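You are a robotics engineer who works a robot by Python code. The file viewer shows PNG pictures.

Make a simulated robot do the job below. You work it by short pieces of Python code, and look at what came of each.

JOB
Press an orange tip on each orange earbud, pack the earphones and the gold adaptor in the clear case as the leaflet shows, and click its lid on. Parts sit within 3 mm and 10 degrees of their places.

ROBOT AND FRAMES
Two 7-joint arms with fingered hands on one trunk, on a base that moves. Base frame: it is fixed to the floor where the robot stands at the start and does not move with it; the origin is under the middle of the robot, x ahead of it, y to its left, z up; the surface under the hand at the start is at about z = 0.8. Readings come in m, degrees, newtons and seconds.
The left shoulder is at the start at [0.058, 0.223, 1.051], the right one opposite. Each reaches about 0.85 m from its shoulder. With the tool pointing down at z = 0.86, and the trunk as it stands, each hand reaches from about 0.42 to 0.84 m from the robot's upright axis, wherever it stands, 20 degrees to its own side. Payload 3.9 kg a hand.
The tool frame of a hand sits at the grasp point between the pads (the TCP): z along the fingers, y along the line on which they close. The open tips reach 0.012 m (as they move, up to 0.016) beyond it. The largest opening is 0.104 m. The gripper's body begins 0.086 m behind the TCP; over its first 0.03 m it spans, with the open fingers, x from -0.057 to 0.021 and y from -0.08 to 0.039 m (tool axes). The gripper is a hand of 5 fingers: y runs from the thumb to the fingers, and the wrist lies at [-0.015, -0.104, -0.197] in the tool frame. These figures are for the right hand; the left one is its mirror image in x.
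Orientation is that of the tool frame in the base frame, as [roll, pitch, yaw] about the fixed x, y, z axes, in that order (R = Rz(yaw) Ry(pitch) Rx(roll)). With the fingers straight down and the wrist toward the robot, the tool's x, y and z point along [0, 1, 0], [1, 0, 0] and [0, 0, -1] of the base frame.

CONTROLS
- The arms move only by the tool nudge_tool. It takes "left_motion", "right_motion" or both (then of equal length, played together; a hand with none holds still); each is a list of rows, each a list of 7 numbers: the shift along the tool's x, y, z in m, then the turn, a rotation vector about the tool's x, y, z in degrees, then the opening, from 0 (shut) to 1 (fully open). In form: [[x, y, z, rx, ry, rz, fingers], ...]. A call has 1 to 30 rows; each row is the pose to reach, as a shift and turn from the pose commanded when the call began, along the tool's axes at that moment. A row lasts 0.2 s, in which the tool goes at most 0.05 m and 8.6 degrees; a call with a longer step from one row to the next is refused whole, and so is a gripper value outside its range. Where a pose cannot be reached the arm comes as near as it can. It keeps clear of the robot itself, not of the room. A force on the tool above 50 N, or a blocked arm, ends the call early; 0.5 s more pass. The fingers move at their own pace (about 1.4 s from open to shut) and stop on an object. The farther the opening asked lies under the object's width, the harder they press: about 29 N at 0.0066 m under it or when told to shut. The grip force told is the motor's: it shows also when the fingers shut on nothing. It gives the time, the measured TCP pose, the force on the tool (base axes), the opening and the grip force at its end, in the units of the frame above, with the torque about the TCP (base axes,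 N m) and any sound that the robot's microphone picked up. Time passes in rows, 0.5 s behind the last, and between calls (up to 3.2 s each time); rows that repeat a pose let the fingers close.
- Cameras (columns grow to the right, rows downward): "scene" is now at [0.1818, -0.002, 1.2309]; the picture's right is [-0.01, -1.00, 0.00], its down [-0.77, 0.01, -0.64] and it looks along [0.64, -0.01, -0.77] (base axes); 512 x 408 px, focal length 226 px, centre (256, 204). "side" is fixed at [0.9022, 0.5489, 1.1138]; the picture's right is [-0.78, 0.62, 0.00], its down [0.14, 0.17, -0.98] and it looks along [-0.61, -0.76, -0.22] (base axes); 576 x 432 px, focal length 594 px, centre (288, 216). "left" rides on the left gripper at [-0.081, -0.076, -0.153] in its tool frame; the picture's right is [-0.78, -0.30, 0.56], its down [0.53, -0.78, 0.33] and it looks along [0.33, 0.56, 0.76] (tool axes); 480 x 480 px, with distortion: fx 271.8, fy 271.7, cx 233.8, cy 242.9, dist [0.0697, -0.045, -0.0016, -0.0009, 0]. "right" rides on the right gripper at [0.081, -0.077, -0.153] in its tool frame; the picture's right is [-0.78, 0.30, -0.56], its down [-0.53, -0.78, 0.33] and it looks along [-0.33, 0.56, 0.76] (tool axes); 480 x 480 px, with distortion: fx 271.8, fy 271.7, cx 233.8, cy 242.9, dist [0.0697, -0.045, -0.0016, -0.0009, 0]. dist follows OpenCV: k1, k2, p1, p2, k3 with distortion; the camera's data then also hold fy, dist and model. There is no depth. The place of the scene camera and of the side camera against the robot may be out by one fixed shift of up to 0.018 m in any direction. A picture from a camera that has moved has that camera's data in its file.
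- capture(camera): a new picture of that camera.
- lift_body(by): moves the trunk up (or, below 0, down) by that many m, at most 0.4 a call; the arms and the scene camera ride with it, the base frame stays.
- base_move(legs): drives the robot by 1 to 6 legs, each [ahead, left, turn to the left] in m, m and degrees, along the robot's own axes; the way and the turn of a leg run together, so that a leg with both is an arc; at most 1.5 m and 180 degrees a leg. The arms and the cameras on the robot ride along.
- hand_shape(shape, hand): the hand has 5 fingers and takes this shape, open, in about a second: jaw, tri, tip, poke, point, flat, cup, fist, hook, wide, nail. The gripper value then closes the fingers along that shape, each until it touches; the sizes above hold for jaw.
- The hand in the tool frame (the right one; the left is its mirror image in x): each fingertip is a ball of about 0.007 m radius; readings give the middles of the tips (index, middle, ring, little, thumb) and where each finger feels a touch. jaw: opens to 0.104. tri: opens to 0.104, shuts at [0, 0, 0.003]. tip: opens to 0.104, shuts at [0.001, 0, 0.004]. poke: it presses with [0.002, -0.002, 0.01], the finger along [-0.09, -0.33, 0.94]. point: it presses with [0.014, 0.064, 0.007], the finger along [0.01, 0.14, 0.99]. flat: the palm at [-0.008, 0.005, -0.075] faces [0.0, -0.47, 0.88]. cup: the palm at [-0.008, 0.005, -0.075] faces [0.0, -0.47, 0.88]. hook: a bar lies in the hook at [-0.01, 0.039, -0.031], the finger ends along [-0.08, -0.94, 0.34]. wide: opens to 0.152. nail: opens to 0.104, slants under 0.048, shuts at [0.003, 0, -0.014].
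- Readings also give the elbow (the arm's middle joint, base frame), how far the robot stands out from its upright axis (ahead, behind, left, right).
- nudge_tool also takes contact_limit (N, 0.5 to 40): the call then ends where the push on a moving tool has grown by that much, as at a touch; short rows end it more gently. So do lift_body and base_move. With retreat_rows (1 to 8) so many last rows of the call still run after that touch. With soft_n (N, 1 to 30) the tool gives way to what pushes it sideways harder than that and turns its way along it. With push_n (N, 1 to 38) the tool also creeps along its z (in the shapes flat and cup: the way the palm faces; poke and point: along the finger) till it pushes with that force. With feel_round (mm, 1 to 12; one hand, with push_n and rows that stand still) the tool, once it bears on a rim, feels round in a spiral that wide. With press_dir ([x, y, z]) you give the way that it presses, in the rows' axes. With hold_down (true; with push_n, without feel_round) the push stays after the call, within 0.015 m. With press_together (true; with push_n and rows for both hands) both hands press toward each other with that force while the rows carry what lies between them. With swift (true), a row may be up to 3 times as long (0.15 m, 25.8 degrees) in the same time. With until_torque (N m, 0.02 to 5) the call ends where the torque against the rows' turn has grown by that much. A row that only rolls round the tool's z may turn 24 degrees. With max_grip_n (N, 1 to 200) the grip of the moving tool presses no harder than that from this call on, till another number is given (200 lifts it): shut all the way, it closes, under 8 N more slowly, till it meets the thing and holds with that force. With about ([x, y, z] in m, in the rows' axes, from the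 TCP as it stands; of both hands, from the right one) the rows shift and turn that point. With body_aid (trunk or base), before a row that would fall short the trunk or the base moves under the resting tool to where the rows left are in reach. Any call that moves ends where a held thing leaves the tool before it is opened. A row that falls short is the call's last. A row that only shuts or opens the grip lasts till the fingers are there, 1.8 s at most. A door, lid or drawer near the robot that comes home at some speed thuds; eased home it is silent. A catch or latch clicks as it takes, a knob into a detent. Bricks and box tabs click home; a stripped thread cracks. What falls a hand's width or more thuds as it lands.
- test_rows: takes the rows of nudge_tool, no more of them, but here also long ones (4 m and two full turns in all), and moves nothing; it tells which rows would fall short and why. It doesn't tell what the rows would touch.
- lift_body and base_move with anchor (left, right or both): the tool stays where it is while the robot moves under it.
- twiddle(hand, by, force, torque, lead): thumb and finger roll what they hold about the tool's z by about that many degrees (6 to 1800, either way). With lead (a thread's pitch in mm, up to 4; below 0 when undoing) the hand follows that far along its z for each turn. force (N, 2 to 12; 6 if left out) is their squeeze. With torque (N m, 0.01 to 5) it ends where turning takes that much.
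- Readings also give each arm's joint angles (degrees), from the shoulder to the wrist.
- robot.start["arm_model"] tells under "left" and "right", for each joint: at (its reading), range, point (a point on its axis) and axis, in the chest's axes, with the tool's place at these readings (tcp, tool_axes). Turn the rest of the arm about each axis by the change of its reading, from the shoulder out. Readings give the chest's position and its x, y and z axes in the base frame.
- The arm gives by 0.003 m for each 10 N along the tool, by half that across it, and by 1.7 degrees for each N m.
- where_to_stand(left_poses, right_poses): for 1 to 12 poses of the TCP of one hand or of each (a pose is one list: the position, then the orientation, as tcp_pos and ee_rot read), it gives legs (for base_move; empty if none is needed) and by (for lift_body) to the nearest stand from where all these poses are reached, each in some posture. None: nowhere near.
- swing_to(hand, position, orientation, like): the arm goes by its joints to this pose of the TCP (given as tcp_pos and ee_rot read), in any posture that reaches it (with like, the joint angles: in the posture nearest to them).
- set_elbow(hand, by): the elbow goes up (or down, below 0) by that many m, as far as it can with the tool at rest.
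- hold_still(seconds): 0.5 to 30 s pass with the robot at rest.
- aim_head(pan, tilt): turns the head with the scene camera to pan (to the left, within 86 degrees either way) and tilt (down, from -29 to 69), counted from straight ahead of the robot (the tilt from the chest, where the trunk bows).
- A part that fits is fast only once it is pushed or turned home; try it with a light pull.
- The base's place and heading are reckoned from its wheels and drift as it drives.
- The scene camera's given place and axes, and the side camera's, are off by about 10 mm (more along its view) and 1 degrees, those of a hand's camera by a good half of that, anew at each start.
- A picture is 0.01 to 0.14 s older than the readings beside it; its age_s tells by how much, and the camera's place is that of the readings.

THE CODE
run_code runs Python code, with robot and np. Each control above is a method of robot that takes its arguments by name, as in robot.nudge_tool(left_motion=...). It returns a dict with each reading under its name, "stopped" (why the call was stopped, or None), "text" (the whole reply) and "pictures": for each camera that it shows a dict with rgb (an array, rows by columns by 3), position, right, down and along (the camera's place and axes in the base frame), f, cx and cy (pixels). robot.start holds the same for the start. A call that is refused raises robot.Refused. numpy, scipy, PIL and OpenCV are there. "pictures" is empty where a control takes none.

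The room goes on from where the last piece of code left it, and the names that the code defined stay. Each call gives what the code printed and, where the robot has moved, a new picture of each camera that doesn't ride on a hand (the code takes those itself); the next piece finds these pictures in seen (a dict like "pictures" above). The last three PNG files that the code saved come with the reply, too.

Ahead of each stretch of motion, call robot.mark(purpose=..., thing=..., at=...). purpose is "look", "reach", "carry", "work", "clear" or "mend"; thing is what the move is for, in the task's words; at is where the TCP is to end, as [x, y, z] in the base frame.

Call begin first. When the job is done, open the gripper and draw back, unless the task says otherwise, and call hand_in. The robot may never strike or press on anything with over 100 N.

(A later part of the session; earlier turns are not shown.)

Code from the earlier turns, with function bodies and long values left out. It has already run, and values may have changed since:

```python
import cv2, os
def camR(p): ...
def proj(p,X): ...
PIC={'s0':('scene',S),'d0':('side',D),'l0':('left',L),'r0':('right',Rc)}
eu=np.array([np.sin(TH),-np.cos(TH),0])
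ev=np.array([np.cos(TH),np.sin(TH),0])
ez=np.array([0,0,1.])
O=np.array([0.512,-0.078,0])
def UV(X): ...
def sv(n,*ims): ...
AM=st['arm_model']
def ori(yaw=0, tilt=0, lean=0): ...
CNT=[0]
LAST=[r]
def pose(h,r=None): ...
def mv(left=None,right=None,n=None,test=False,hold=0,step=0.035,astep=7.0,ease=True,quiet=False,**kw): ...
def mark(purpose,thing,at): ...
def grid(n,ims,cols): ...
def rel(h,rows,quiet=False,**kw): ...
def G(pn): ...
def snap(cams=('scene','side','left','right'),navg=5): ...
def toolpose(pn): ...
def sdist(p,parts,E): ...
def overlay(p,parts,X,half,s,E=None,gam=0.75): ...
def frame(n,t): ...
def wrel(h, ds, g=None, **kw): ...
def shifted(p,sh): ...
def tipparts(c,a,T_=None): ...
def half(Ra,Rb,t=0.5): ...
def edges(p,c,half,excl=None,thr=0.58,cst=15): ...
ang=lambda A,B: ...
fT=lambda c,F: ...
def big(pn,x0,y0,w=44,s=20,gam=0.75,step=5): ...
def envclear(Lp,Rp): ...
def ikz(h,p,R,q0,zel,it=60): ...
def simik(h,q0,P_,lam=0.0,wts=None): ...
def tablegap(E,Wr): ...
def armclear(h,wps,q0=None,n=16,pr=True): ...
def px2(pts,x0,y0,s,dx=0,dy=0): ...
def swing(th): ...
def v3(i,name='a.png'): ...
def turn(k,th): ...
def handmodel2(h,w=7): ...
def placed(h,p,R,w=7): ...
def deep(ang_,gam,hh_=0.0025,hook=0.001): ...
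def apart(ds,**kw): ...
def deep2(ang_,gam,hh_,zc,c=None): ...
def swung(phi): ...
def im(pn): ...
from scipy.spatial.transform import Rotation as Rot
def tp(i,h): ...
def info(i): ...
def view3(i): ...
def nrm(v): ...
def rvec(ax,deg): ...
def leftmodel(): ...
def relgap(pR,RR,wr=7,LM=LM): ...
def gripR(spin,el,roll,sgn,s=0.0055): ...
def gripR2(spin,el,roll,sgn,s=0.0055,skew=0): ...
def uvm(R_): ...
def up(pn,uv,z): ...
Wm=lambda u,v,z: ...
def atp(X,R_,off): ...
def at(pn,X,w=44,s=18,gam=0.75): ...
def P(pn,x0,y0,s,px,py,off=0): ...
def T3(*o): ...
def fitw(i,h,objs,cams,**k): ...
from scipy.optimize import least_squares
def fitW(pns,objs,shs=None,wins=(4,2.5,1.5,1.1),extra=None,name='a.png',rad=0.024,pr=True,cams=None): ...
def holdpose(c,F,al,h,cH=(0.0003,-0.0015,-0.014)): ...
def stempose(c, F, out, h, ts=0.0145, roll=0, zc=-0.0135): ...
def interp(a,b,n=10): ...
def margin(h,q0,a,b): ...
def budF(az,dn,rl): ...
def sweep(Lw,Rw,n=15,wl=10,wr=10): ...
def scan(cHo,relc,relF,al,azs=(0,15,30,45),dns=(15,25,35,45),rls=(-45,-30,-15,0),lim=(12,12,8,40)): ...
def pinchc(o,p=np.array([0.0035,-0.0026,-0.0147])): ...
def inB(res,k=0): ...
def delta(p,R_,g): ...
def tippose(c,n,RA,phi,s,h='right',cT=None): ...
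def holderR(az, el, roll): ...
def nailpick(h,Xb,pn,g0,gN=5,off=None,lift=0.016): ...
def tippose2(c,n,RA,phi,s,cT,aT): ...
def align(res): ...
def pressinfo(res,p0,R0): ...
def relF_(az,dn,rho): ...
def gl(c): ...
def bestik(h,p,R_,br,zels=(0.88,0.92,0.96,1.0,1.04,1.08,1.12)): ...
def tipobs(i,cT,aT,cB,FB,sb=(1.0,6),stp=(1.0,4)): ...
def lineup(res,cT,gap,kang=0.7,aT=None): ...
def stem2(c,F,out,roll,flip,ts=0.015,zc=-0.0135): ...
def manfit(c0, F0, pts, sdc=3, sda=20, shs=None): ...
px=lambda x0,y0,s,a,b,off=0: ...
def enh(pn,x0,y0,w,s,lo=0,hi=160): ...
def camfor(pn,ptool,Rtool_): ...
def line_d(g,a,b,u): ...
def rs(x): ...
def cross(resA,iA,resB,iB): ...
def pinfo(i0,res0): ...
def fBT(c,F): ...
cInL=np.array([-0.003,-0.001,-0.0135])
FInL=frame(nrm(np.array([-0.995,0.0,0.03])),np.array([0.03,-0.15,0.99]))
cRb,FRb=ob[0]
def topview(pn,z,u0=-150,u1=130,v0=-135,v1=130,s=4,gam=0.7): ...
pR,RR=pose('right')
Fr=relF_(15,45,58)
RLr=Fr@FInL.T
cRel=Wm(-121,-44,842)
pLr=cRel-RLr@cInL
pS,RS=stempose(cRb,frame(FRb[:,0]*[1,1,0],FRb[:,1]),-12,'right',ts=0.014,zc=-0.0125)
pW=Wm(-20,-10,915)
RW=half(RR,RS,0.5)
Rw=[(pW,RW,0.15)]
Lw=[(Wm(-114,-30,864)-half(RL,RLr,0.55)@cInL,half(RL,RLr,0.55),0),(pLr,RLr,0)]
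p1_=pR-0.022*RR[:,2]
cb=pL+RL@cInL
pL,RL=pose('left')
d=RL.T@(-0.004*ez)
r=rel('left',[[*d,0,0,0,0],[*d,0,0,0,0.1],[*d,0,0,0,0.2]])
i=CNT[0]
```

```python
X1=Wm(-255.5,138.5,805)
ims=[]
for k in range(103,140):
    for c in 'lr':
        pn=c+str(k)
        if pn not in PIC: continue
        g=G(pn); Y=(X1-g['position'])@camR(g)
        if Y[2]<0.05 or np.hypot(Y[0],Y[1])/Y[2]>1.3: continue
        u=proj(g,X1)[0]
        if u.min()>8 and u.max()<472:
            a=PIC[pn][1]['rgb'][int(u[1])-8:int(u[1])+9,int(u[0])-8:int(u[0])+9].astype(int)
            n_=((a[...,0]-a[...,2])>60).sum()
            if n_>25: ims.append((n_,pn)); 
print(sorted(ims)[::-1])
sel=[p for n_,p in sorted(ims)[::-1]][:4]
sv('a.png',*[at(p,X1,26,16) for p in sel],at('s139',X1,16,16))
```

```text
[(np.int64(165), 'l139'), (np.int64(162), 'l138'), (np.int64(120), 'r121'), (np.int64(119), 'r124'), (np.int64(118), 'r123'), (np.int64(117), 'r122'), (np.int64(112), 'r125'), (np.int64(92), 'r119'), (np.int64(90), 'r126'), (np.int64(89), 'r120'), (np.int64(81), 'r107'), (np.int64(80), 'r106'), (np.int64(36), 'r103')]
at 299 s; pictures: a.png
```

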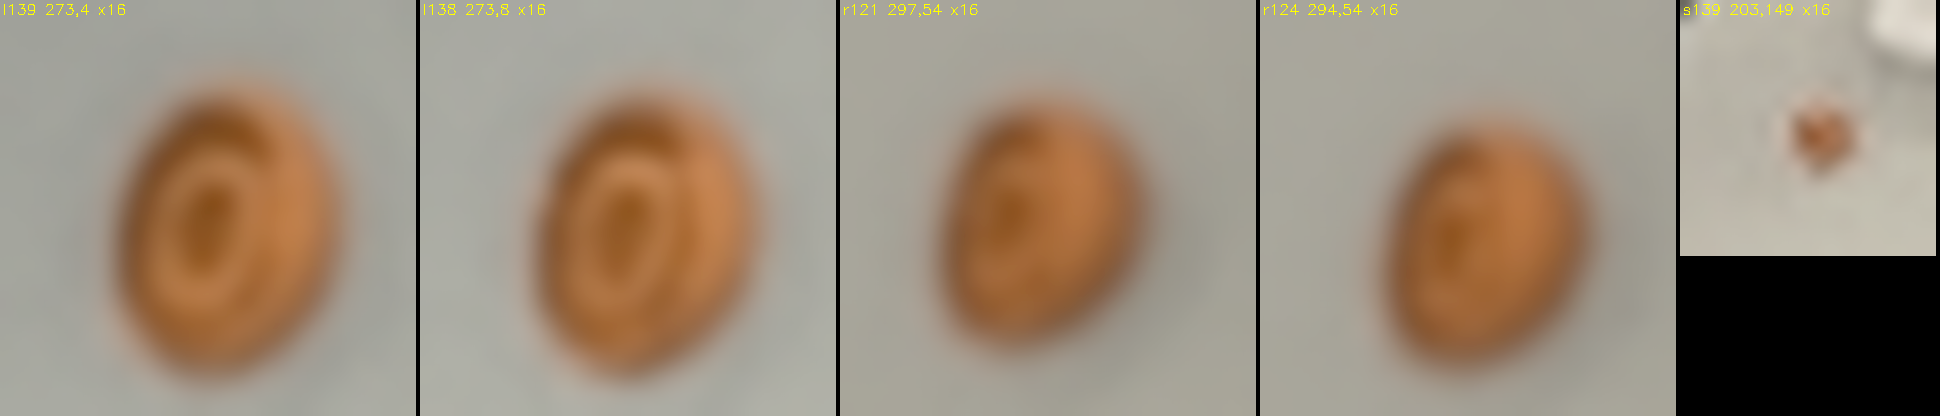

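```python
for pn in ('l139','r121','r106','r126'):
    v=G(pn)['position']-X1; print(pn,(UV(G(pn)['position'])*1000).round(),UV(nrm(v)+O).round(2))
best=[]
for az in (0,45,90,135,180):
  for el in (-10,-40):
    a=rvec(ez,az)@(np.cos(np.radians(el))*eu+np.sin(np.radians(el))*ez)
    o=fitW(['l139','r121','r106'],[(fT,X1-0.004*a,frame(a,ez),3,30)],shs=[2,2,2],name=None,pr=False,rad=0.014)
    print(az,el,(UV(o[0][0])*1000).round(1),UV(o[0][1][:,0]+O).round(2))
sv('a.png',at('l139',X1,26,24),at('r121',X1,26,24),at('r106',X1,26,24))
```

```text
l139 [-123.  -38. 1023.] [ 0.43 -0.57  0.7 ]
r121 [ -66.   26. 1027.] [ 0.61 -0.36  0.71]
r106 [  17. -142.  972.] [ 0.64 -0.66  0.39]
r126 [ -49.   58. 1042.] [ 0.64 -0.25  0.73]
0 -10 [-262.7  140.6  800.3] [ 0.95 -0.09 -0.3 ]
0 -40 [-259.8  139.   804.8] [ 0.63  0.11 -0.77]
45 -10 [-259.5  135.9  803.2] [ 0.7   0.69 -0.17]
45 -40 [-263.6  139.7  796.3] [ 0.48  0.8  -0.36]
90 -10 [-263.2  139.5  796.2] [ 0.45  0.84 -0.32]
90 -40 [-262.4  142.1  795.4] [-0.4   0.49 -0.77]
135 -10 [-263.   142.3  794.7] [-0.41  0.5  -0.76]
135 -40 [-262.5  142.3  794.1] [-0.63  0.55 -0.55]
180 -10 [-256.3  140.5  796.4] [-0.86  0.35  0.38]
180 -40 [-263.   142.7  794.9] [-0.4   0.35 -0.85]
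at 299 s; pictures: a.png
```

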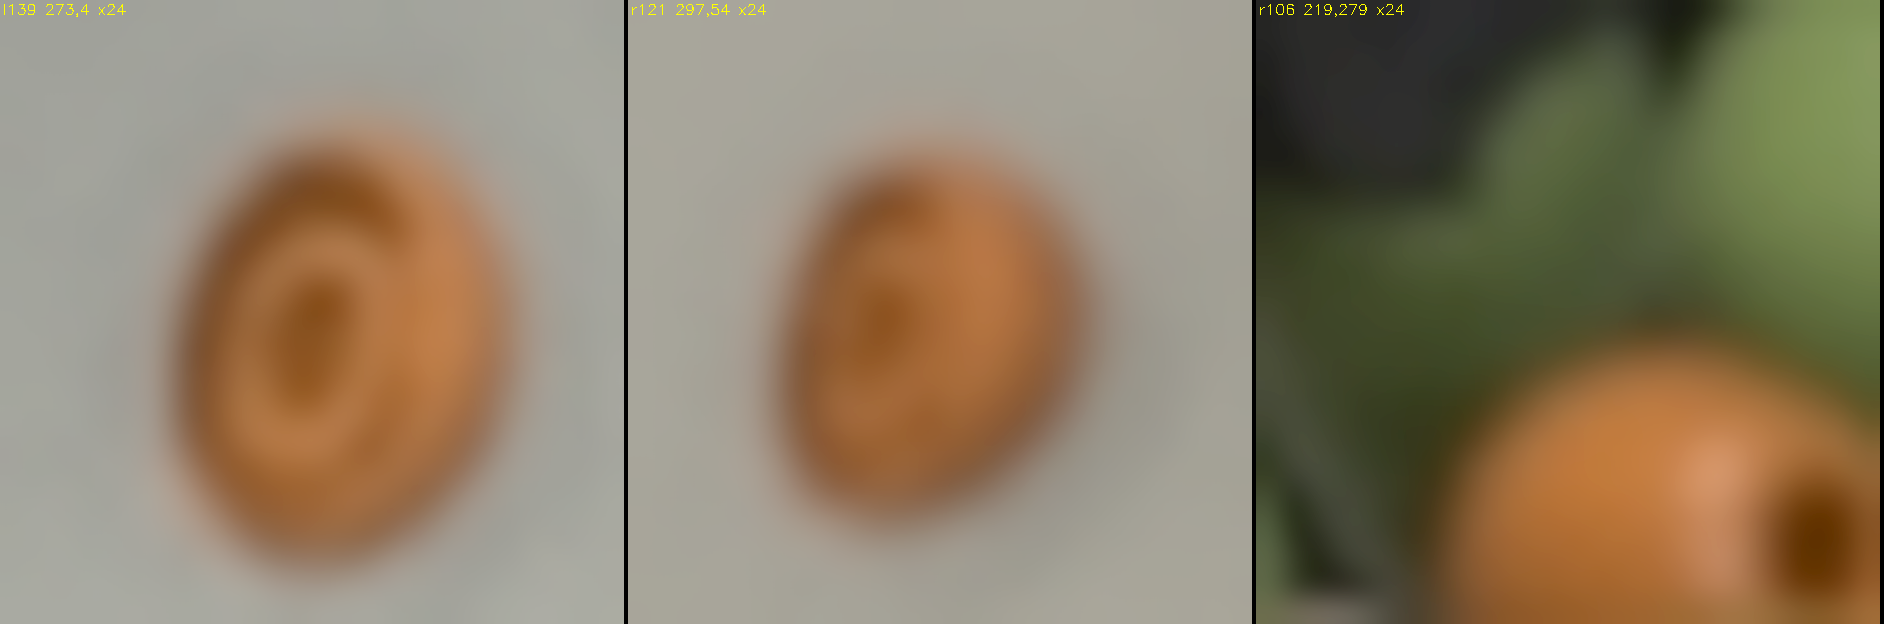

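```python
def tipfit(pns,bores,c0,a0,shs=2.0,name='a.png',zc=None,rad=0.012):
    ps=[G(k) for k in pns]; hs=[int(rad*p['f']/((c0-p['position'])@np.array(p['along'])))+4 for p in ps]
    Es=[edges(p,proj(p,c0+0.003*a0)[0],h+4) for p,h in zip(ps,hs)]; F0=frame(a0,np.array([0.3,0.2,1.]))
    def un(x):
        a=Rot.from_rotvec(np.radians(x[3]*F0[:,1]+x[4]*F0[:,2])).as_matrix()@a0
        return c0+x[:3]/1000,a,[shifted(p,x[6+2*j:8+2*j]) for j,p in enumerate(ps)]
    def rs(x):
        c,a,pp=un(x); parts=tipparts(c,a); r_=[x[:3]/4,x[3:5]/60,[(x[5]-0.5)/0.3],x[6:]/shs]
        for p,E,b in zip(pp,Es,bores):
            r_.append((sdist(p,parts,E)-x[5])*0.8)
            if b is not None: r_.append((proj(p,c+b[1]*a/1000)[0]-b[0])/0.15)
        if zc: r_.append([(parts[0][:,2].min()-zc)*1000/0.4])
        return np.concatenate(r_)
    z=least_squares(rs,np.zeros(6+2*len(ps)),loss='soft_l1'); c,a,pp=un(z.x)
    print('base',(UV(c)*1000).round(1),'axis',UV(a+O).round(2),'az %.0f el %.0f'%(np.degrees(np.arctan2(a@ev,a@eu)),np.degrees(np.arcsin(a[2]))),'cost %.1f'%z.cost,z.x[5:].round(1))
    if name: grid(name,[overlay(p,tipparts(c,a),c,h,max(2,int(620/(2*h))),E) for p,h,E in zip(pp,hs,Es)],len(pp))
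    return c,a
for az in (90,140):
    a0=rvec(ez,az)@(np.cos(np.radians(-25))*eu+np.sin(np.radians(-25))*ez)
    c1,a1=tipfit(['l139','r121'],[(px(273,4,24,308,340),0.3),(px(297,54,24,878,325,628),0.3)],X1-0.003*a0+0.002*ez,a0,zc=0.800)
```

```text
base [-254.9  134.8  808.2] axis [ 0.11  0.74 -0.66] az 82 el -42 cost 5.4 [-0.8 -0.2 -0.2  0.2  0. ]
base [-254.7  134.8  808.2] axis [ 0.11  0.74 -0.66] az 82 el -42 cost 5.9 [-0.8 -0.  -0.1  0.4  0.1]
at 299 s; pictures: a.png
```

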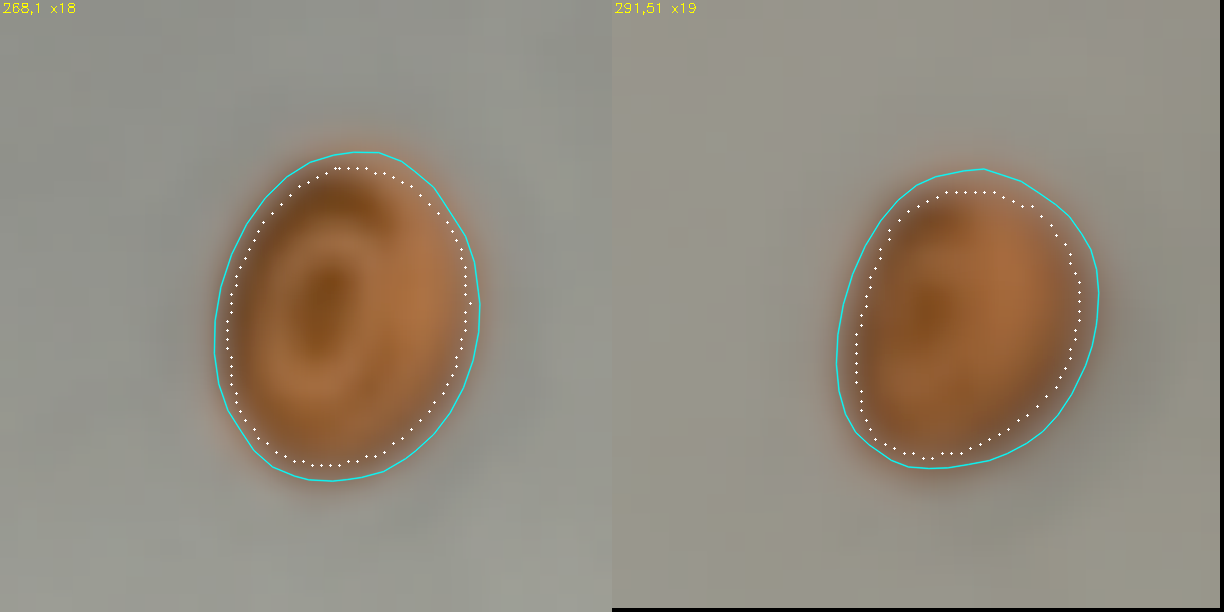

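```python
def oriL(psi,curl): # yaw, then tilt about the pinch axis (+ = curl side down)
    R_=ori(psi); return rvec(R_[:,1],-curl)@R_ if (rvec(R_[:,1],-10)@R_)[2,0]<0 else rvec(R_[:,1],curl)@R_
print(uvm(oriL(82,15)),uvm(oriL(-10,58)),uvm(oriL(-10,-48)))
def leafgap(h,p,R_,w=16):
    M=np.vstack(list(placed(h,p,R_,w).values())); U=UV(M[:,:3]); nn=nrm(np.array([0,-0.262,0.146]))
    d=(U-np.array([0,0.170,0.800]))@nn; du=np.maximum(-0.262-U[:,0],0)
    return round(((np.where(du>0,np.hypot(np.maximum(d,0),du),d))-M[:,3]).min()*1000)
def lowest(h,p,R_,w=16):
    out={}
    for k,v in placed(h,p,R_,w).items():
        j=np.argmin(v[:,2]-v[:,3]); out[k]=(UV(v[j,:3])[:2]*1000).round().tolist()+[round((v[j,2]-v[j,3])*1000,1)]
    return out
cw=c1+0.003*a1; print(UV(cw)*1000)
oL=np.array([-0.003,-0.001,-0.0143])
pL,RL=pose('left')
for psi,cu in ((82,10),(82,20),(70,10),(70,20),(60,15)):
    R1_=oriL(psi,cu); p1_=cw-R1_@oL
    Lw=[(pL+Wm(-12,-4,2)-Wm(0,0,0),RL,0.2),(pL+Wm(-35,-5,45)-Wm(0,0,0),RL,0.2),(p1_+0.035*ez,R1_,0.17),(p1_,R1_,0.17)]
    print(psi,cu,'leaf',leafgap('left',p1_,R1_)); armclear('left',Lw)
print(AM['left']['range'])
```

```text
[[-0.13 -0.96 -0.26]
 [-0.99  0.14 -0.  ]
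 [ 0.04  0.26 -0.97]] [[-0.52  0.09 -0.85]
 [ 0.17  0.98 -0.  ]
 [ 0.84 -0.15 -0.53]] [[-0.66  0.12  0.74]
 [ 0.17  0.98  0.  ]
 [-0.73  0.13 -0.67]]
[-254.382  137.065  806.174]
82 10 leaf 23
left forearm-table min 130 (row 0) end 133 | margin min 14 end 23 | elbow z end 0.995 [ 89.   0. -78.  37.  36. -85. 102.]
82 20 leaf 22
left forearm-table min 115 (row 15) end 115 | margin min 15 end 30 | elbow z end 0.975 [ 85.   8. -76.  53.  31. -84. 113.]
70 10 leaf 20
left forearm-table min 127 (row 15) end 127 | margin min 15 end 29 | elbow z end 0.988 [ 88.   7. -77.  47.  36. -81.  95.]
70 20 leaf 20
left forearm-table min 110 (row 15) end 110 | margin min 15 end 36 | elbow z end 0.968 [ 84.  13. -75.  59.  32. -78. 103.]
60 15 leaf 17
left forearm-table min 116 (row 15) end 116 | margin min 15 end 36 | elbow z end 0.973 [ 85.  14. -75.  58.  36. -74.  91.]
[[-66.0, 170.0], [-23.0, 147.0], [-147.0, 147.0], [2.0, 144.0], [-164.0, 164.0], [-115.0, 115.0], [-172.0, 172.0]]
at 299 s; pictures: none, as the robot has not moved
```

```python
R1_=oriL(78,17); p1_=cw-R1_@oL; print(lowest('left',p1_,R1_))
D=lambda u,v,z:(u*eu+v*ev+z*ez)/1000
mark('clear','left earbud with its tip',pL+D(-22,-9,22))
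r=wrel('left',[D(-4,-2,1),D(-10,-5,3),D(-16,-8,10),D(-22,-9,22)],g=0.2)
pL,RL=pose('left')
Lw=[(pL+D(-25,15,28),half(RL,R1_,0.25),0.2),(p1_+D(8,-25,55),half(RL,R1_,0.9),0.18),(p1_+0.032*ez,R1_,0.17)]
a=armclear('left',Lw); sweep(Lw,None,10,18,16)
mark('mend','first orange tip',p1_+0.032*ez)
r=mv(Lw,None,n=12)
snap(navg=8); i=CNT[0]; print([l for l in r['text'].split('\n') if 'heard' in l])
sv('b.png',at('l%d'%i,cw,40,18),at('d%d'%i,Wm(-105,-35,815),110,7))
sv('c.png',topview('r%d'%i,814,-150,-30,-80,40,7),topview('s%d'%i,814,-150,-30,-80,40,7))
```

```text
{'index': [-283.0, 142.0, np.float64(798.6)], 'thumb': [-221.0, 127.0, np.float64(798.2)], 'curl': [-300.0, 111.0, np.float64(806.9)], 'palm': [-290.0, 78.0, np.float64(850.6)], 'cam': [-168.0, 154.0, np.float64(945.2)], 'inail': [-265.0, 138.0, np.float64(797.8)], 'tnail': [-243.0, 132.0, np.float64(798.1)]}
stopped: None | clock 299.7 | {"left joints allow a turn about the tool's z of": [90.0, -60.0], 'stops so far': 1}
left uvz [-134.417  -53.358  848.6  ] rot [-148.0, 23.1, 151.4] F [-0.3, 0.0, -0.5] T [-0.03, -0.03, 0.02] w 0.021 gf 0.1 idx [-0.002, 0.0178, -0.0142] th [-0.0036, -0.0194, -0.015] q [73.5, 33.4, -59.0, 112.9, 55.8, -97.4, 128.0]
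left forearm-table min 138 (row 15) end 138 | margin min 11 end 29 | elbow z end 0.996 [ 89.   9. -76.  53.  35. -85. 106.]
hands [75, 74, 77, 86, 94, 87, 78, 72, 64, 57] Lpalm-Rcurl
env [44, 60, 60, 59, 55, 51, np.float64(42.98359780905006), np.float64(19.281788288039863), np.float64(1.2308918255174994), np.float64(-12.324869947956369)]
stopped: None | clock 303.2 | {"left joints allow a turn about the tool's z of": [80.0, -20.0], 'stops so far': 1}
left uvz [-257.012  140.097  824.9  ] rot [179.9, 17.3, 147.4] F [0.1, -0.4, 0.1] T [0.0, -0.05, 0.01] w 0.0196 gf 0.0 idx [-0.0032, 0.0167, -0.0139] th [-0.0038, -0.0181, -0.0149] q [88.1, 9.1, -74.4, 54.0, 33.2, -85.8, 105.9]
snap 140
[]
at 303 s; pictures: scene, side, b.png, c.png
```

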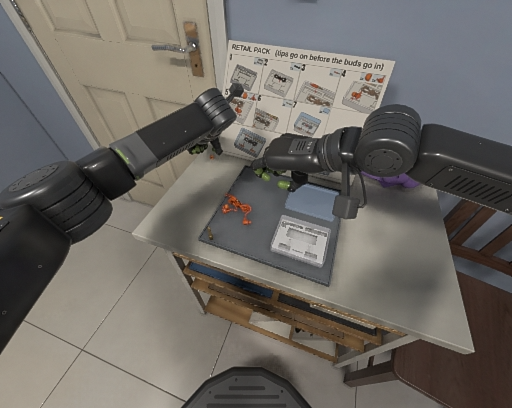

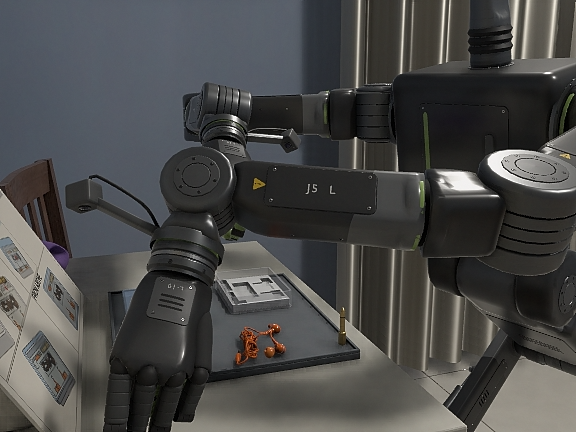

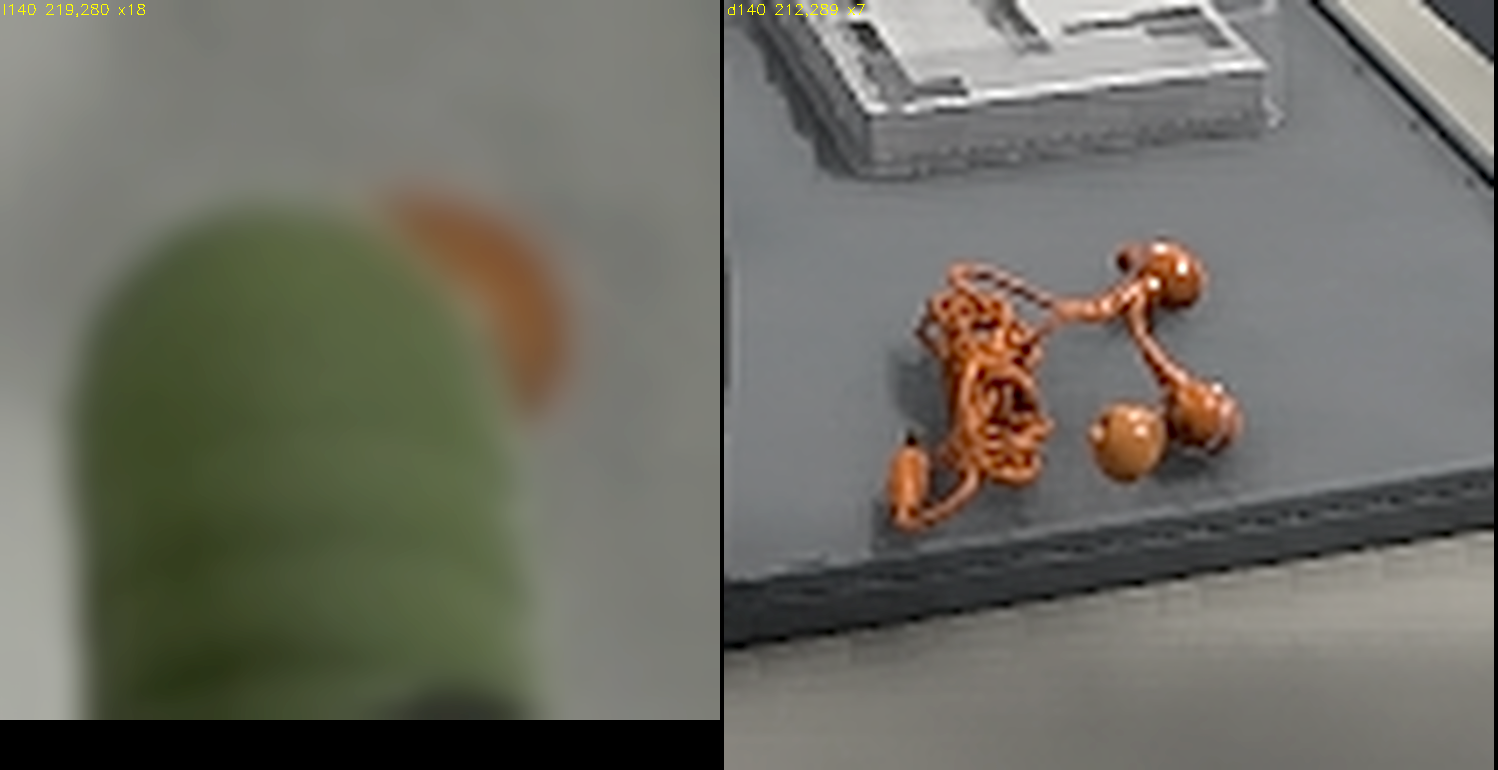

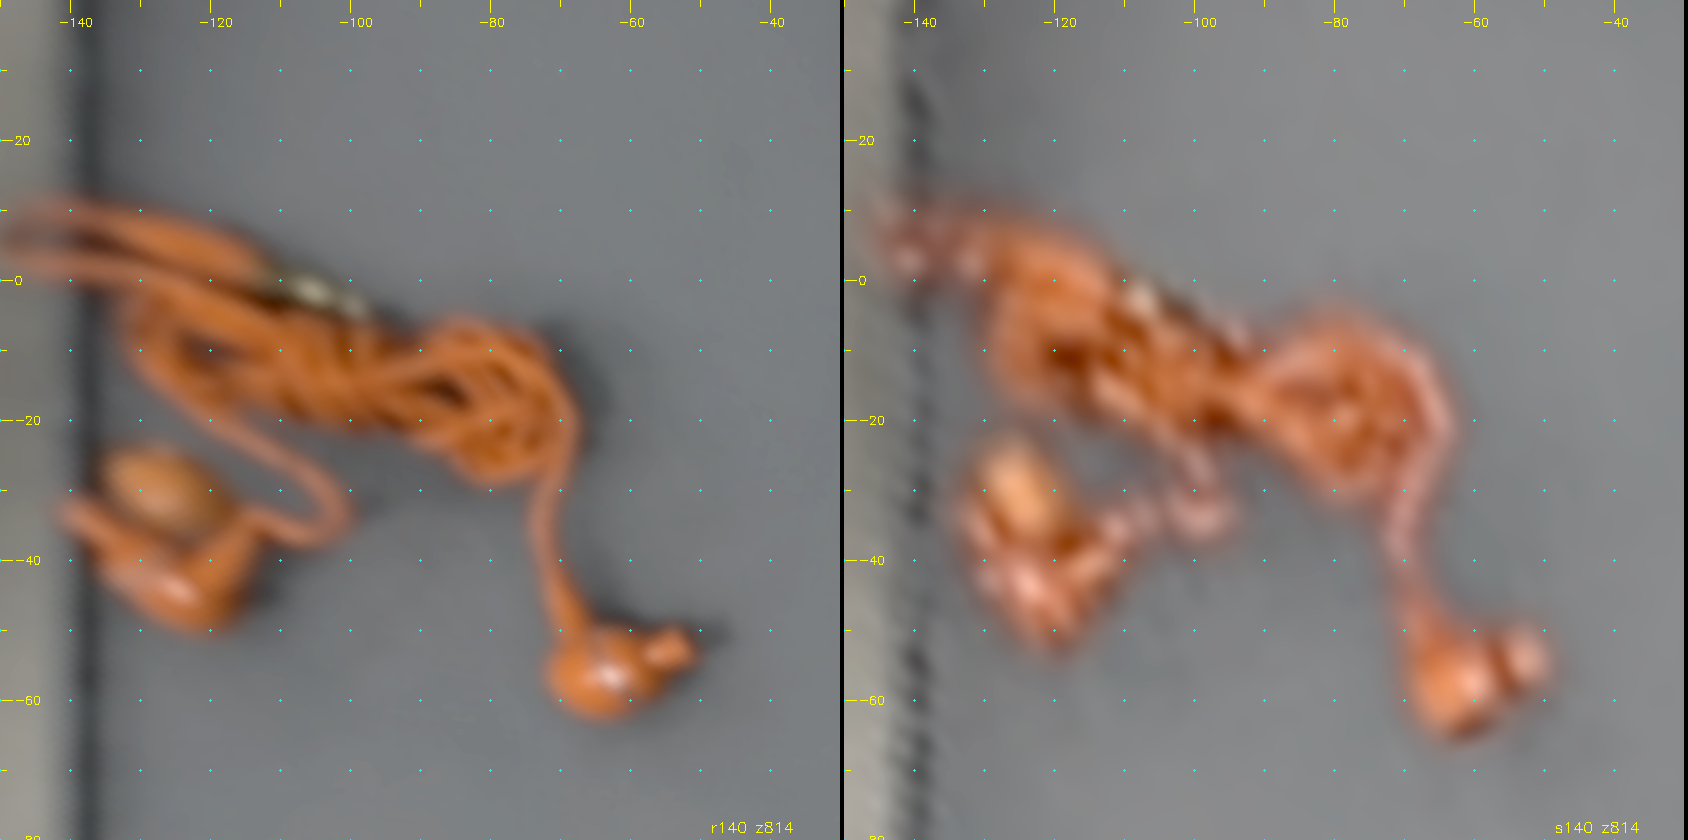

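```python
Xq=Wm(-123,-38,815)
sv('a.png',at('d140',Xq,44,20,gam=0.8),at('r140',Xq,44,20,gam=0.7))
sv('b.png',at('s140',Xq,24,26,gam=0.8),big('l139',205,250,50,13,gam=0.7),big('l138',212,250,50,13,gam=0.7))
print((UV(G('r140')['position'])*1000).round(),(UV(G('d140')['position'])*1000).round())
```

```text
[  85. -128. 1013.] [-715.  139. 1116.]
at 303 s; pictures: a.png, b.png
```

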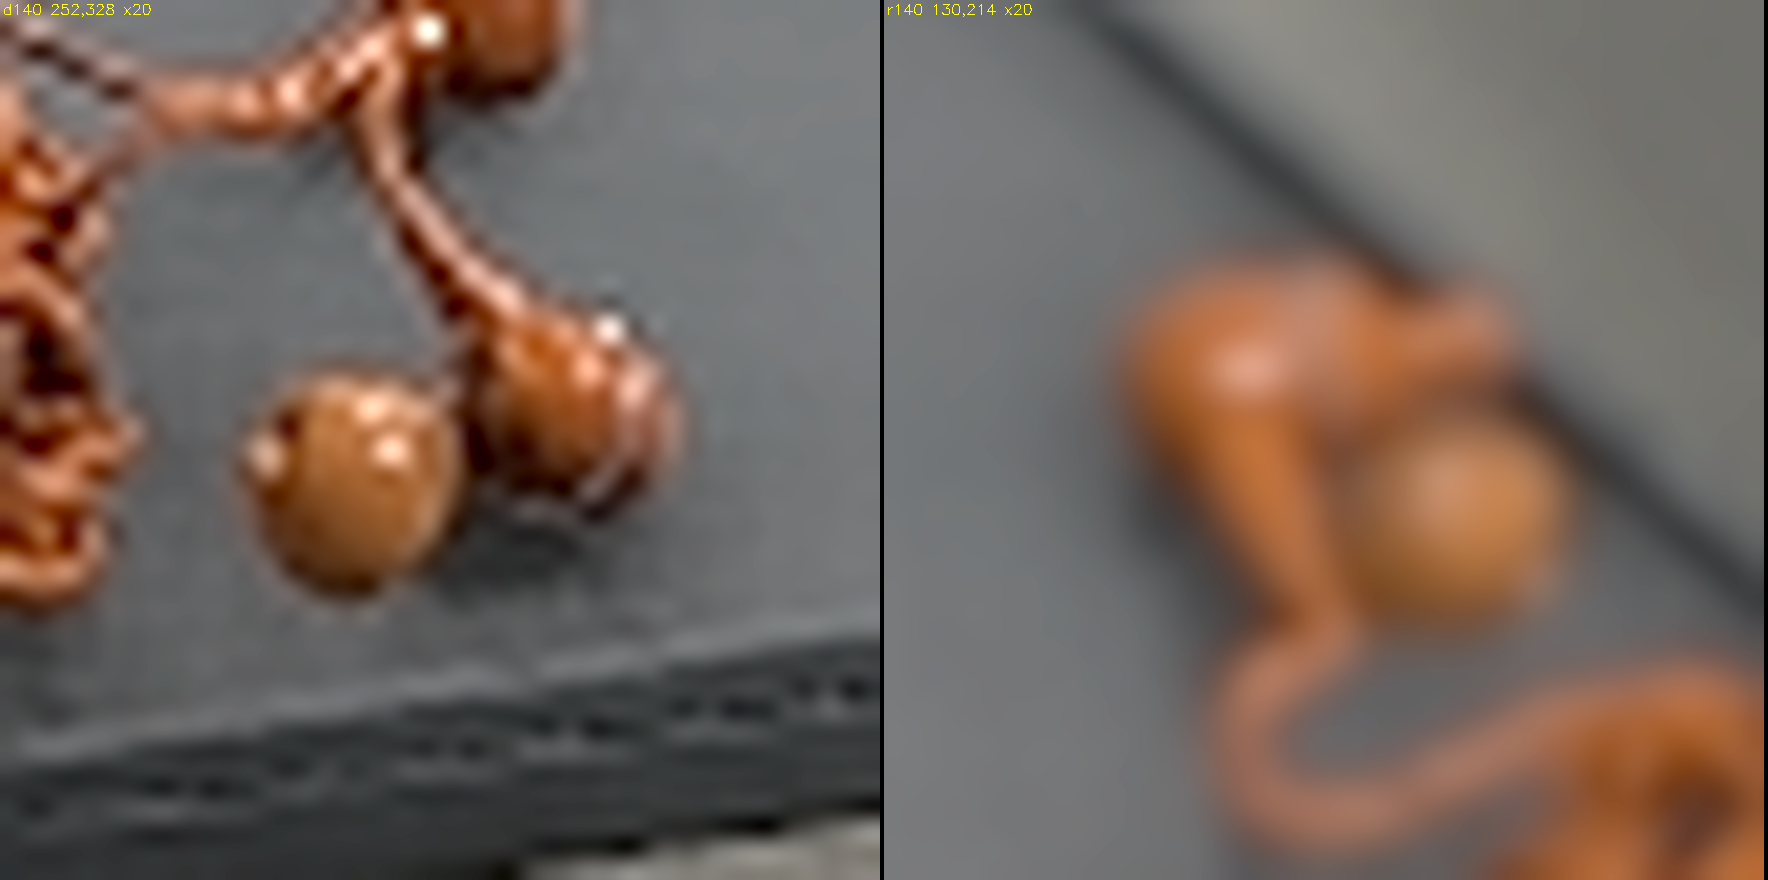

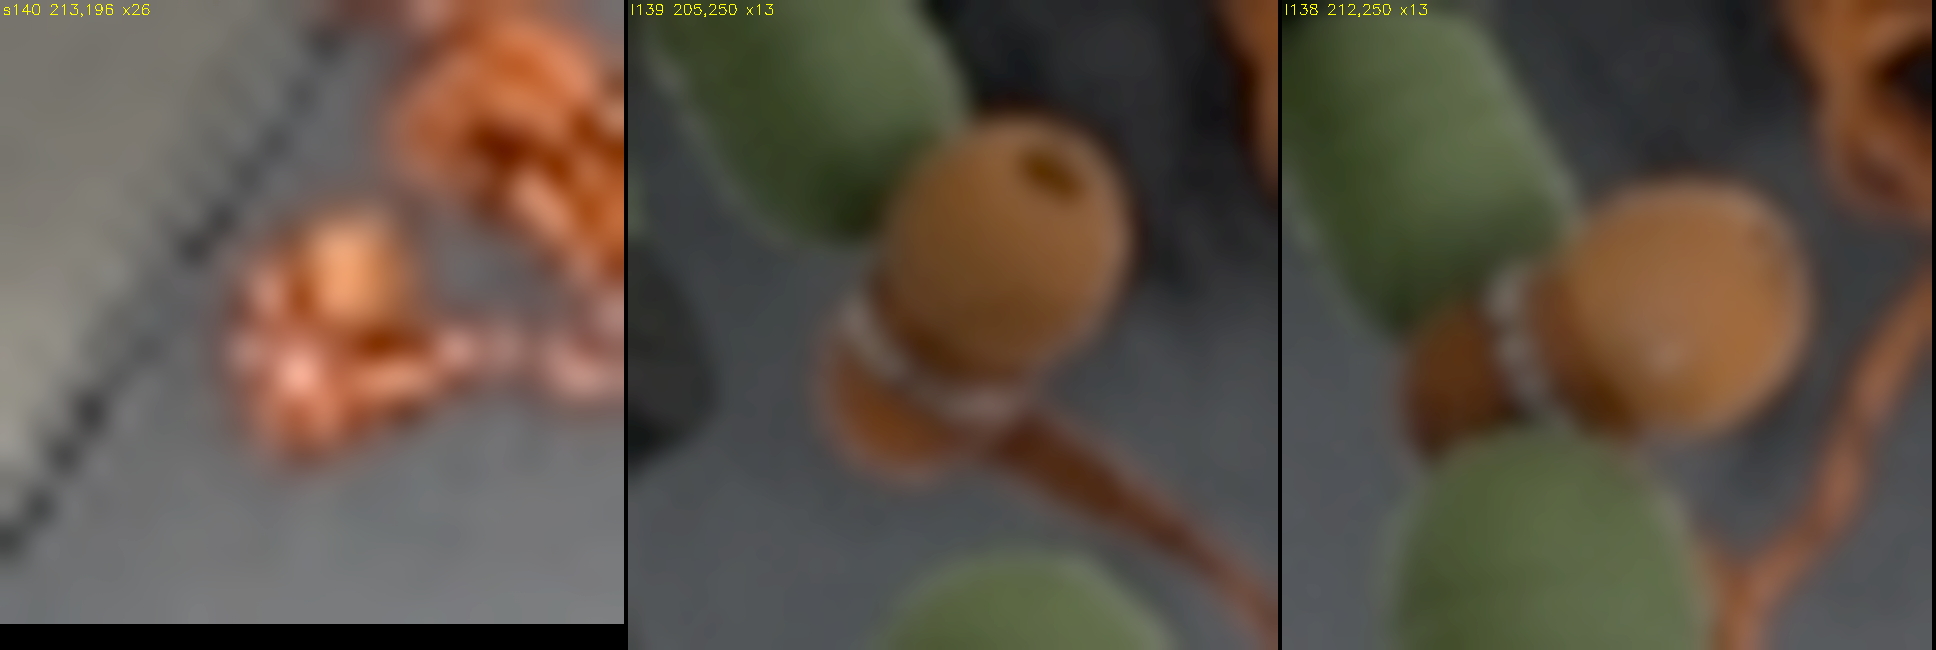

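```python
pc,Rc=toolpose('l140')
o=fitW(['l140'],[(fT,c1,frame(a1,ez),2.0,2)],shs=[0.1],extra=lambda o:[(o[0][0][2]-c1[2])*1000/0.3])
cw=o[0][0]+0.003*a1; print('in L',Rc.T@(cw-pc)*1000,Rc.T@a1)
o3=fitW(['s140'],[(fT,c1,frame(a1,ez),2.0,2)],shs=[0.1],extra=lambda o:[(o[0][0][2]-c1[2])*1000/0.3],name='b.png') if False else None
sv('b.png',cv2.resize(PIC['l140'][1]['rgb'],None,fx=2,fy=2,interpolation=cv2.INTER_CUBIC),at('s140',cw,40,18))
```

```text
fit [-254.9  136.9  808.2] [[0.11, 0.74, -0.66], [0.1, 0.66, 0.75]]
  shifts [-0.  0.]
in L [ 7.565 -2.235 18.23 ] [-0.514  0.045  0.857]
at 303 s; pictures: a.png, b.png
```

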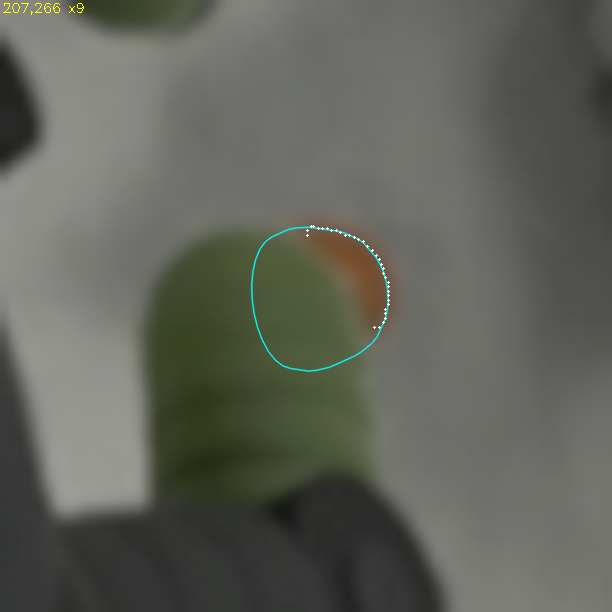

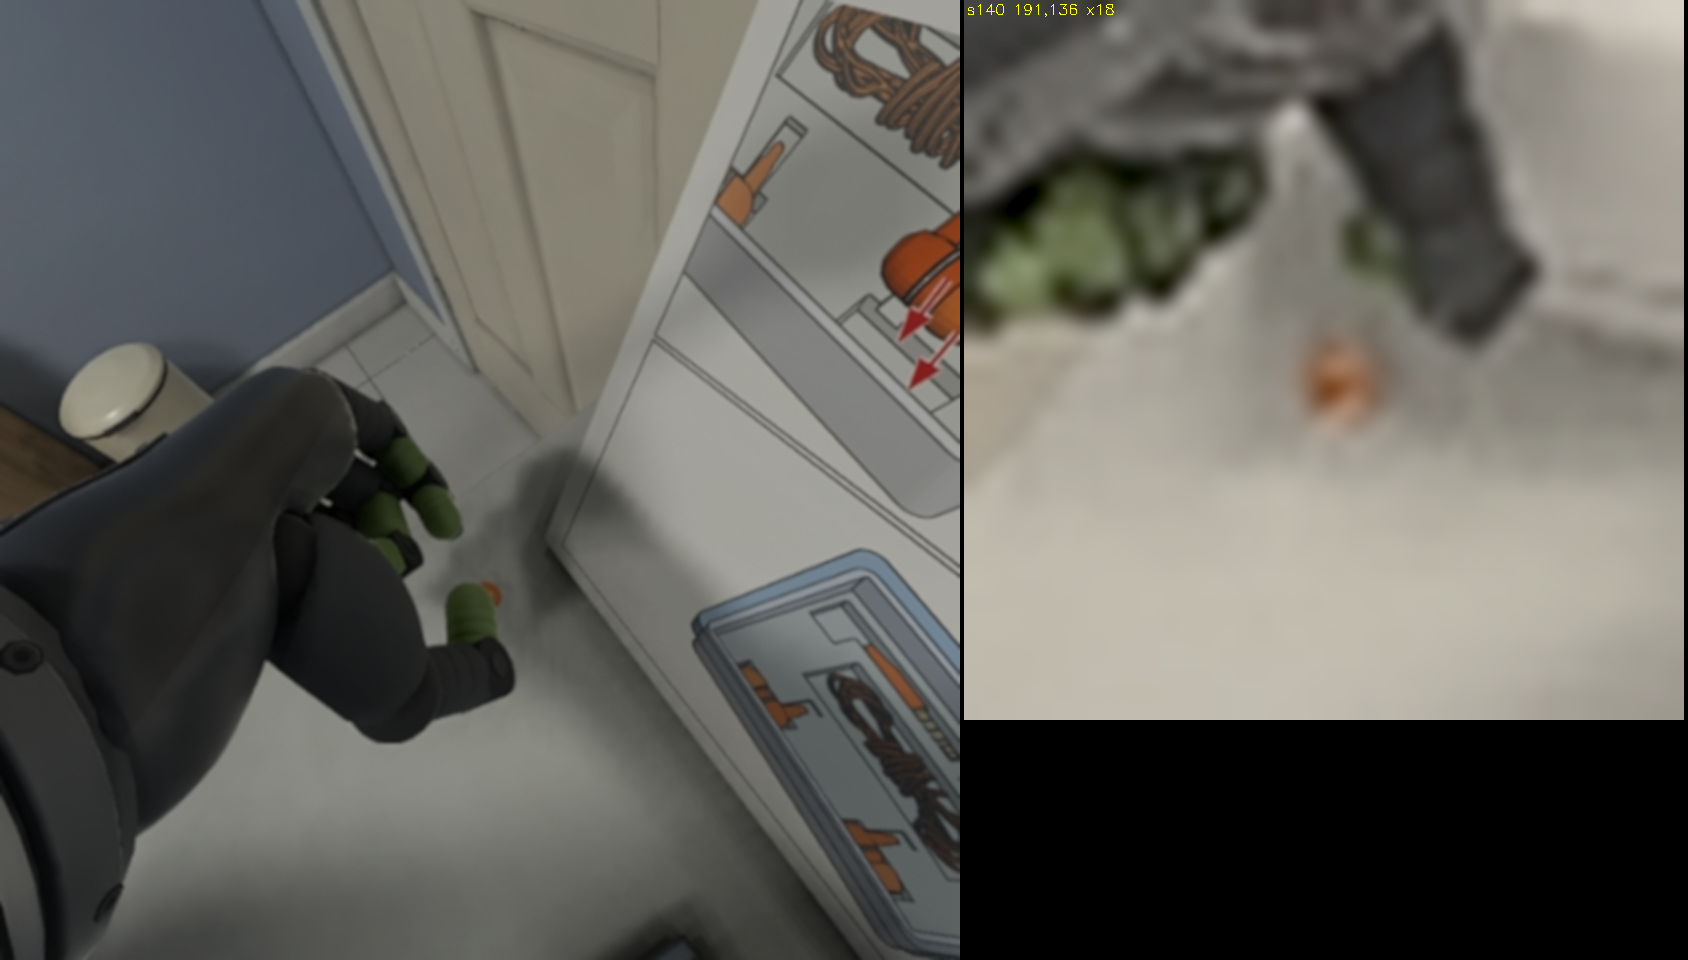

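```python
d=Rc.T@(cw-pc)-np.array([-0.0033,-0.001,-0.0138]); dz=Rc.T@ez; print(d*1000)
mark('mend','first orange tip',pc+Rc@d)
r=rel('left',[[*(d+0.017*dz),0,0,0,0.17],[*(d+0.007*dz),0,0,0,0.16],[*(d+0.003*dz),0,0,0,0.16],[*d,0,0,0,0.16],[*(d-0.003*dz),0,0,0,0.16]],contact_limit=2.0)
snap(navg=8); i=CNT[0]
pc,Rc=toolpose('l%d'%i)
o=fitW(['l%d'%i],[(fT,o[0][0],o[0][1],2.0,8)],shs=[0.1],extra=lambda o:[(o[0][0][2]-c1[2])*1000/0.3])
cw=o[0][0]+0.003*o[0][1][:,0]; print('in L',Rc.T@(cw-pc)*1000,Rc.T@o[0][1][:,0],r.get('left_touch'))
sv('b.png',at('l%d'%i,cw,50,16))
```

```text
[10.865 -1.235 32.03 ]
stopped: stopped in row 5 (left hand): the force on the tool changed by as much as was asked; the commanded pose now lies on the row's line, as far along as the tool got | clock 305.4 | {'left_touch': [[0.003, 0.0195, -0.0081], None, None, None, [0.0014, -0.0196, -0.0076]], "left joints allow a turn about the tool's z of": [80.0, -20.0], 'stops so far': 1, 'stopped in row 5 (left hand)': "the force on the tool changed by as much as was asked; the commanded pose now lies on the row's line, as far along as the tool got"}
left uvz [-256.249  139.209  793.7  ] rot [-180.0, 17.3, 147.5] F [0.3, 0.2, 2.0] T [-0.01, -0.02, 0.01] w 0.0174 gf 0.0 idx [-0.003, 0.0163, -0.0139] th [-0.0032, -0.0156, -0.0146] q [85.7, 8.8, -76.5, 52.7, 32.7, -82.7, 107.8]
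snap 141
  fit [-255.8  136.8  808.2] [[0.15, 0.76, -0.64], [0.09, 0.63, 0.77]]
  shifts [0. 0.]
in L [ -3.915  -0.972 -12.331] [-0.547  0.005  0.837] [[0.003, 0.0195, -0.0081], None, None, None, [0.0014, -0.0196, -0.0076]]
at 305 s; pictures: scene, side, a.png, b.png
```

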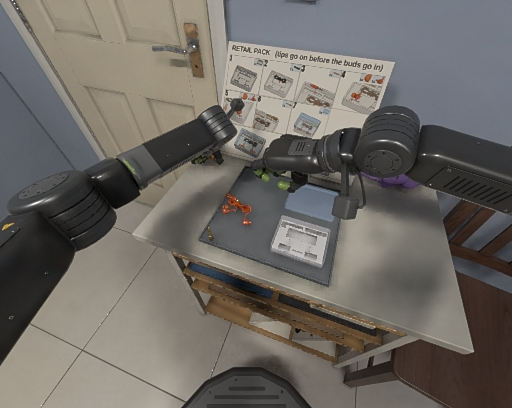

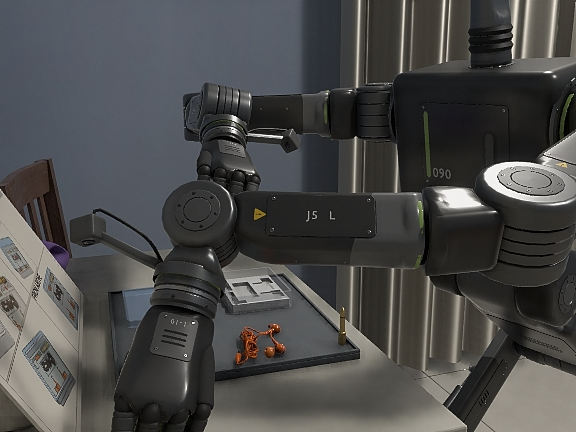

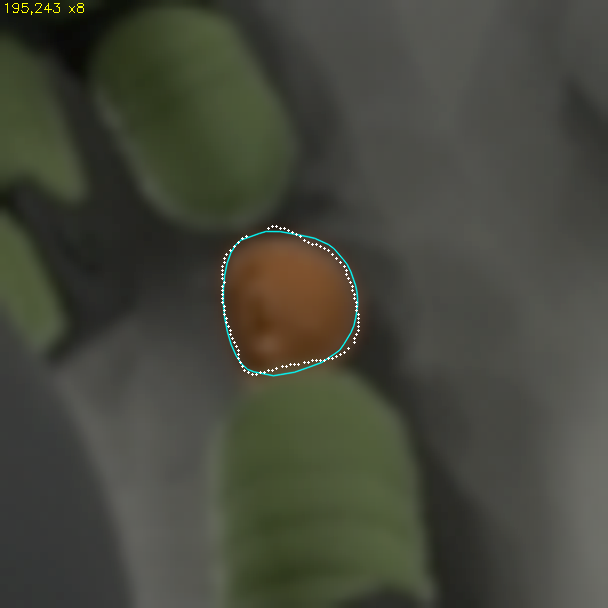

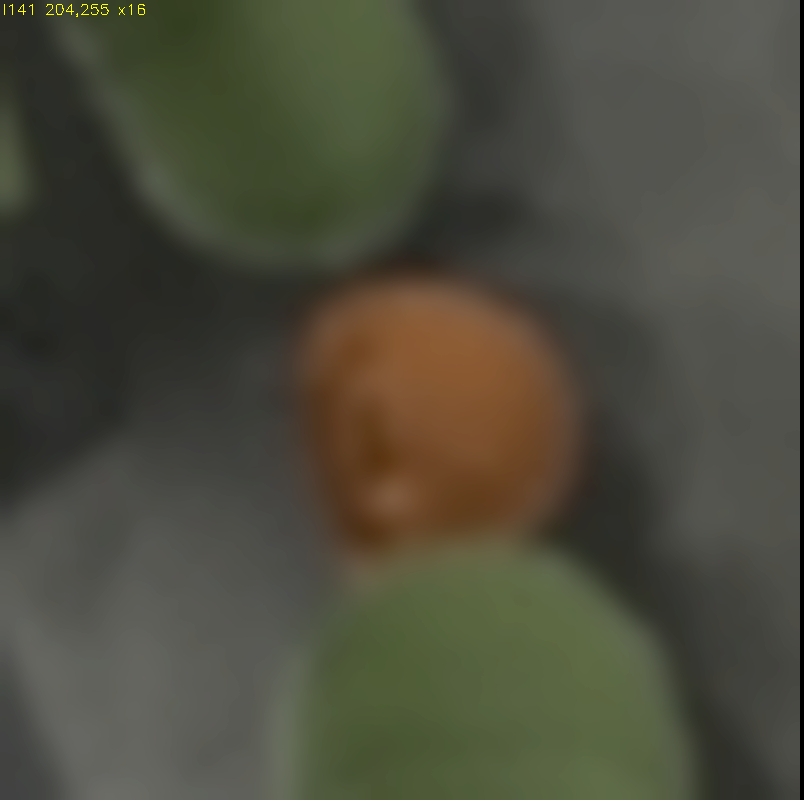

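```python
hx=nrm(Rc[:,0]*[1,1,0]); s_=Rc.T@(-0.0015*hx); dn=Rc.T@(-ez)
r=rel('left',[[*s_,0,0,0,0.15]]+[[*s_,0,0,0,0]]*3,max_grip_n=5,push_n=2,press_dir=[float(x) for x in dn])
r=wrel('left',[0.004*ez,0.012*ez,0.02*ez],g=0)
snap(navg=8); i=CNT[0]
pc,Rc=toolpose('l%d'%i)
cg=pc+Rc@np.array([-0.0015,-0.001,-0.0148])
o=fitW(['l%d'%i],[(fT,cg,Rc@frame(np.array([-0.55,0,0.84]),np.array([0,1.,0])),1.0,15)],shs=[0.1])
print('in L',Rc.T@(o[0][0]-pc)*1000,Rc.T@o[0][1][:,0],r.get('left_touch'))
sv('b.png',at('l%d'%i,cg,50,16),at('s%d'%i,cg,30,22))
```

```text
stopped: None | clock 307.1 | {'left_mean force': [-0.02, 0.26, 0.52], 'left_touch': [[-0.0012, 0.0078, -0.0109], None, None, None, [-0.0027, -0.0073, -0.0134]], 'right_mean force': [-0.26, -0.08, -0.22], "left joints allow a turn about the tool's z of": [80.0, -20.0], 'stops so far': 1}
left uvz [-255.187  140.359  792.4  ] rot [179.9, 17.4, 147.4] F [-0.1, 0.3, 2.5] T [0.03, -0.01, 0.01] w 0.0074 gf 3.4 idx [-0.003, 0.0096, -0.0139] th [-0.0033, -0.013, -0.0155] q [85.7, 8.4, -76.5, 52.1, 32.6, -82.4, 107.8]
stopped: None | clock 307.9 | {'left_touch': [[-0.0034, 0.0043, -0.0138], None, None, None, [-0.0028, -0.0076, -0.0144]], "left joints allow a turn about the tool's z of": [80.0, -20.0], 'stops so far': 1}
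left uvz [-256.079  141.305  813.4  ] rot [-180.0, 17.3, 147.5] F [0.4, 0.1, 0.4] T [0.03, 0.03, 0.0] w 0.0067 gf 2.7 idx [-0.0028, 0.0086, -0.013] th [-0.0022, -0.0126, -0.0147] q [87.2, 8.6, -75.4, 53.0, 33.1, -84.3, 106.8]
snap 142
  fit [-254.6  138.8  826. ] [[0.61, 0.63, -0.49], [-0.78, 0.58, -0.22]]
  shifts [0. 0.]
in L [ -1.566  -0.755 -14.836] [-0.557 -0.465  0.689] [[-0.0034, 0.0043, -0.0138], None, None, None, [-0.0028, -0.0076, -0.0144]]
at 308 s; pictures: scene, side, a.png, b.png
```

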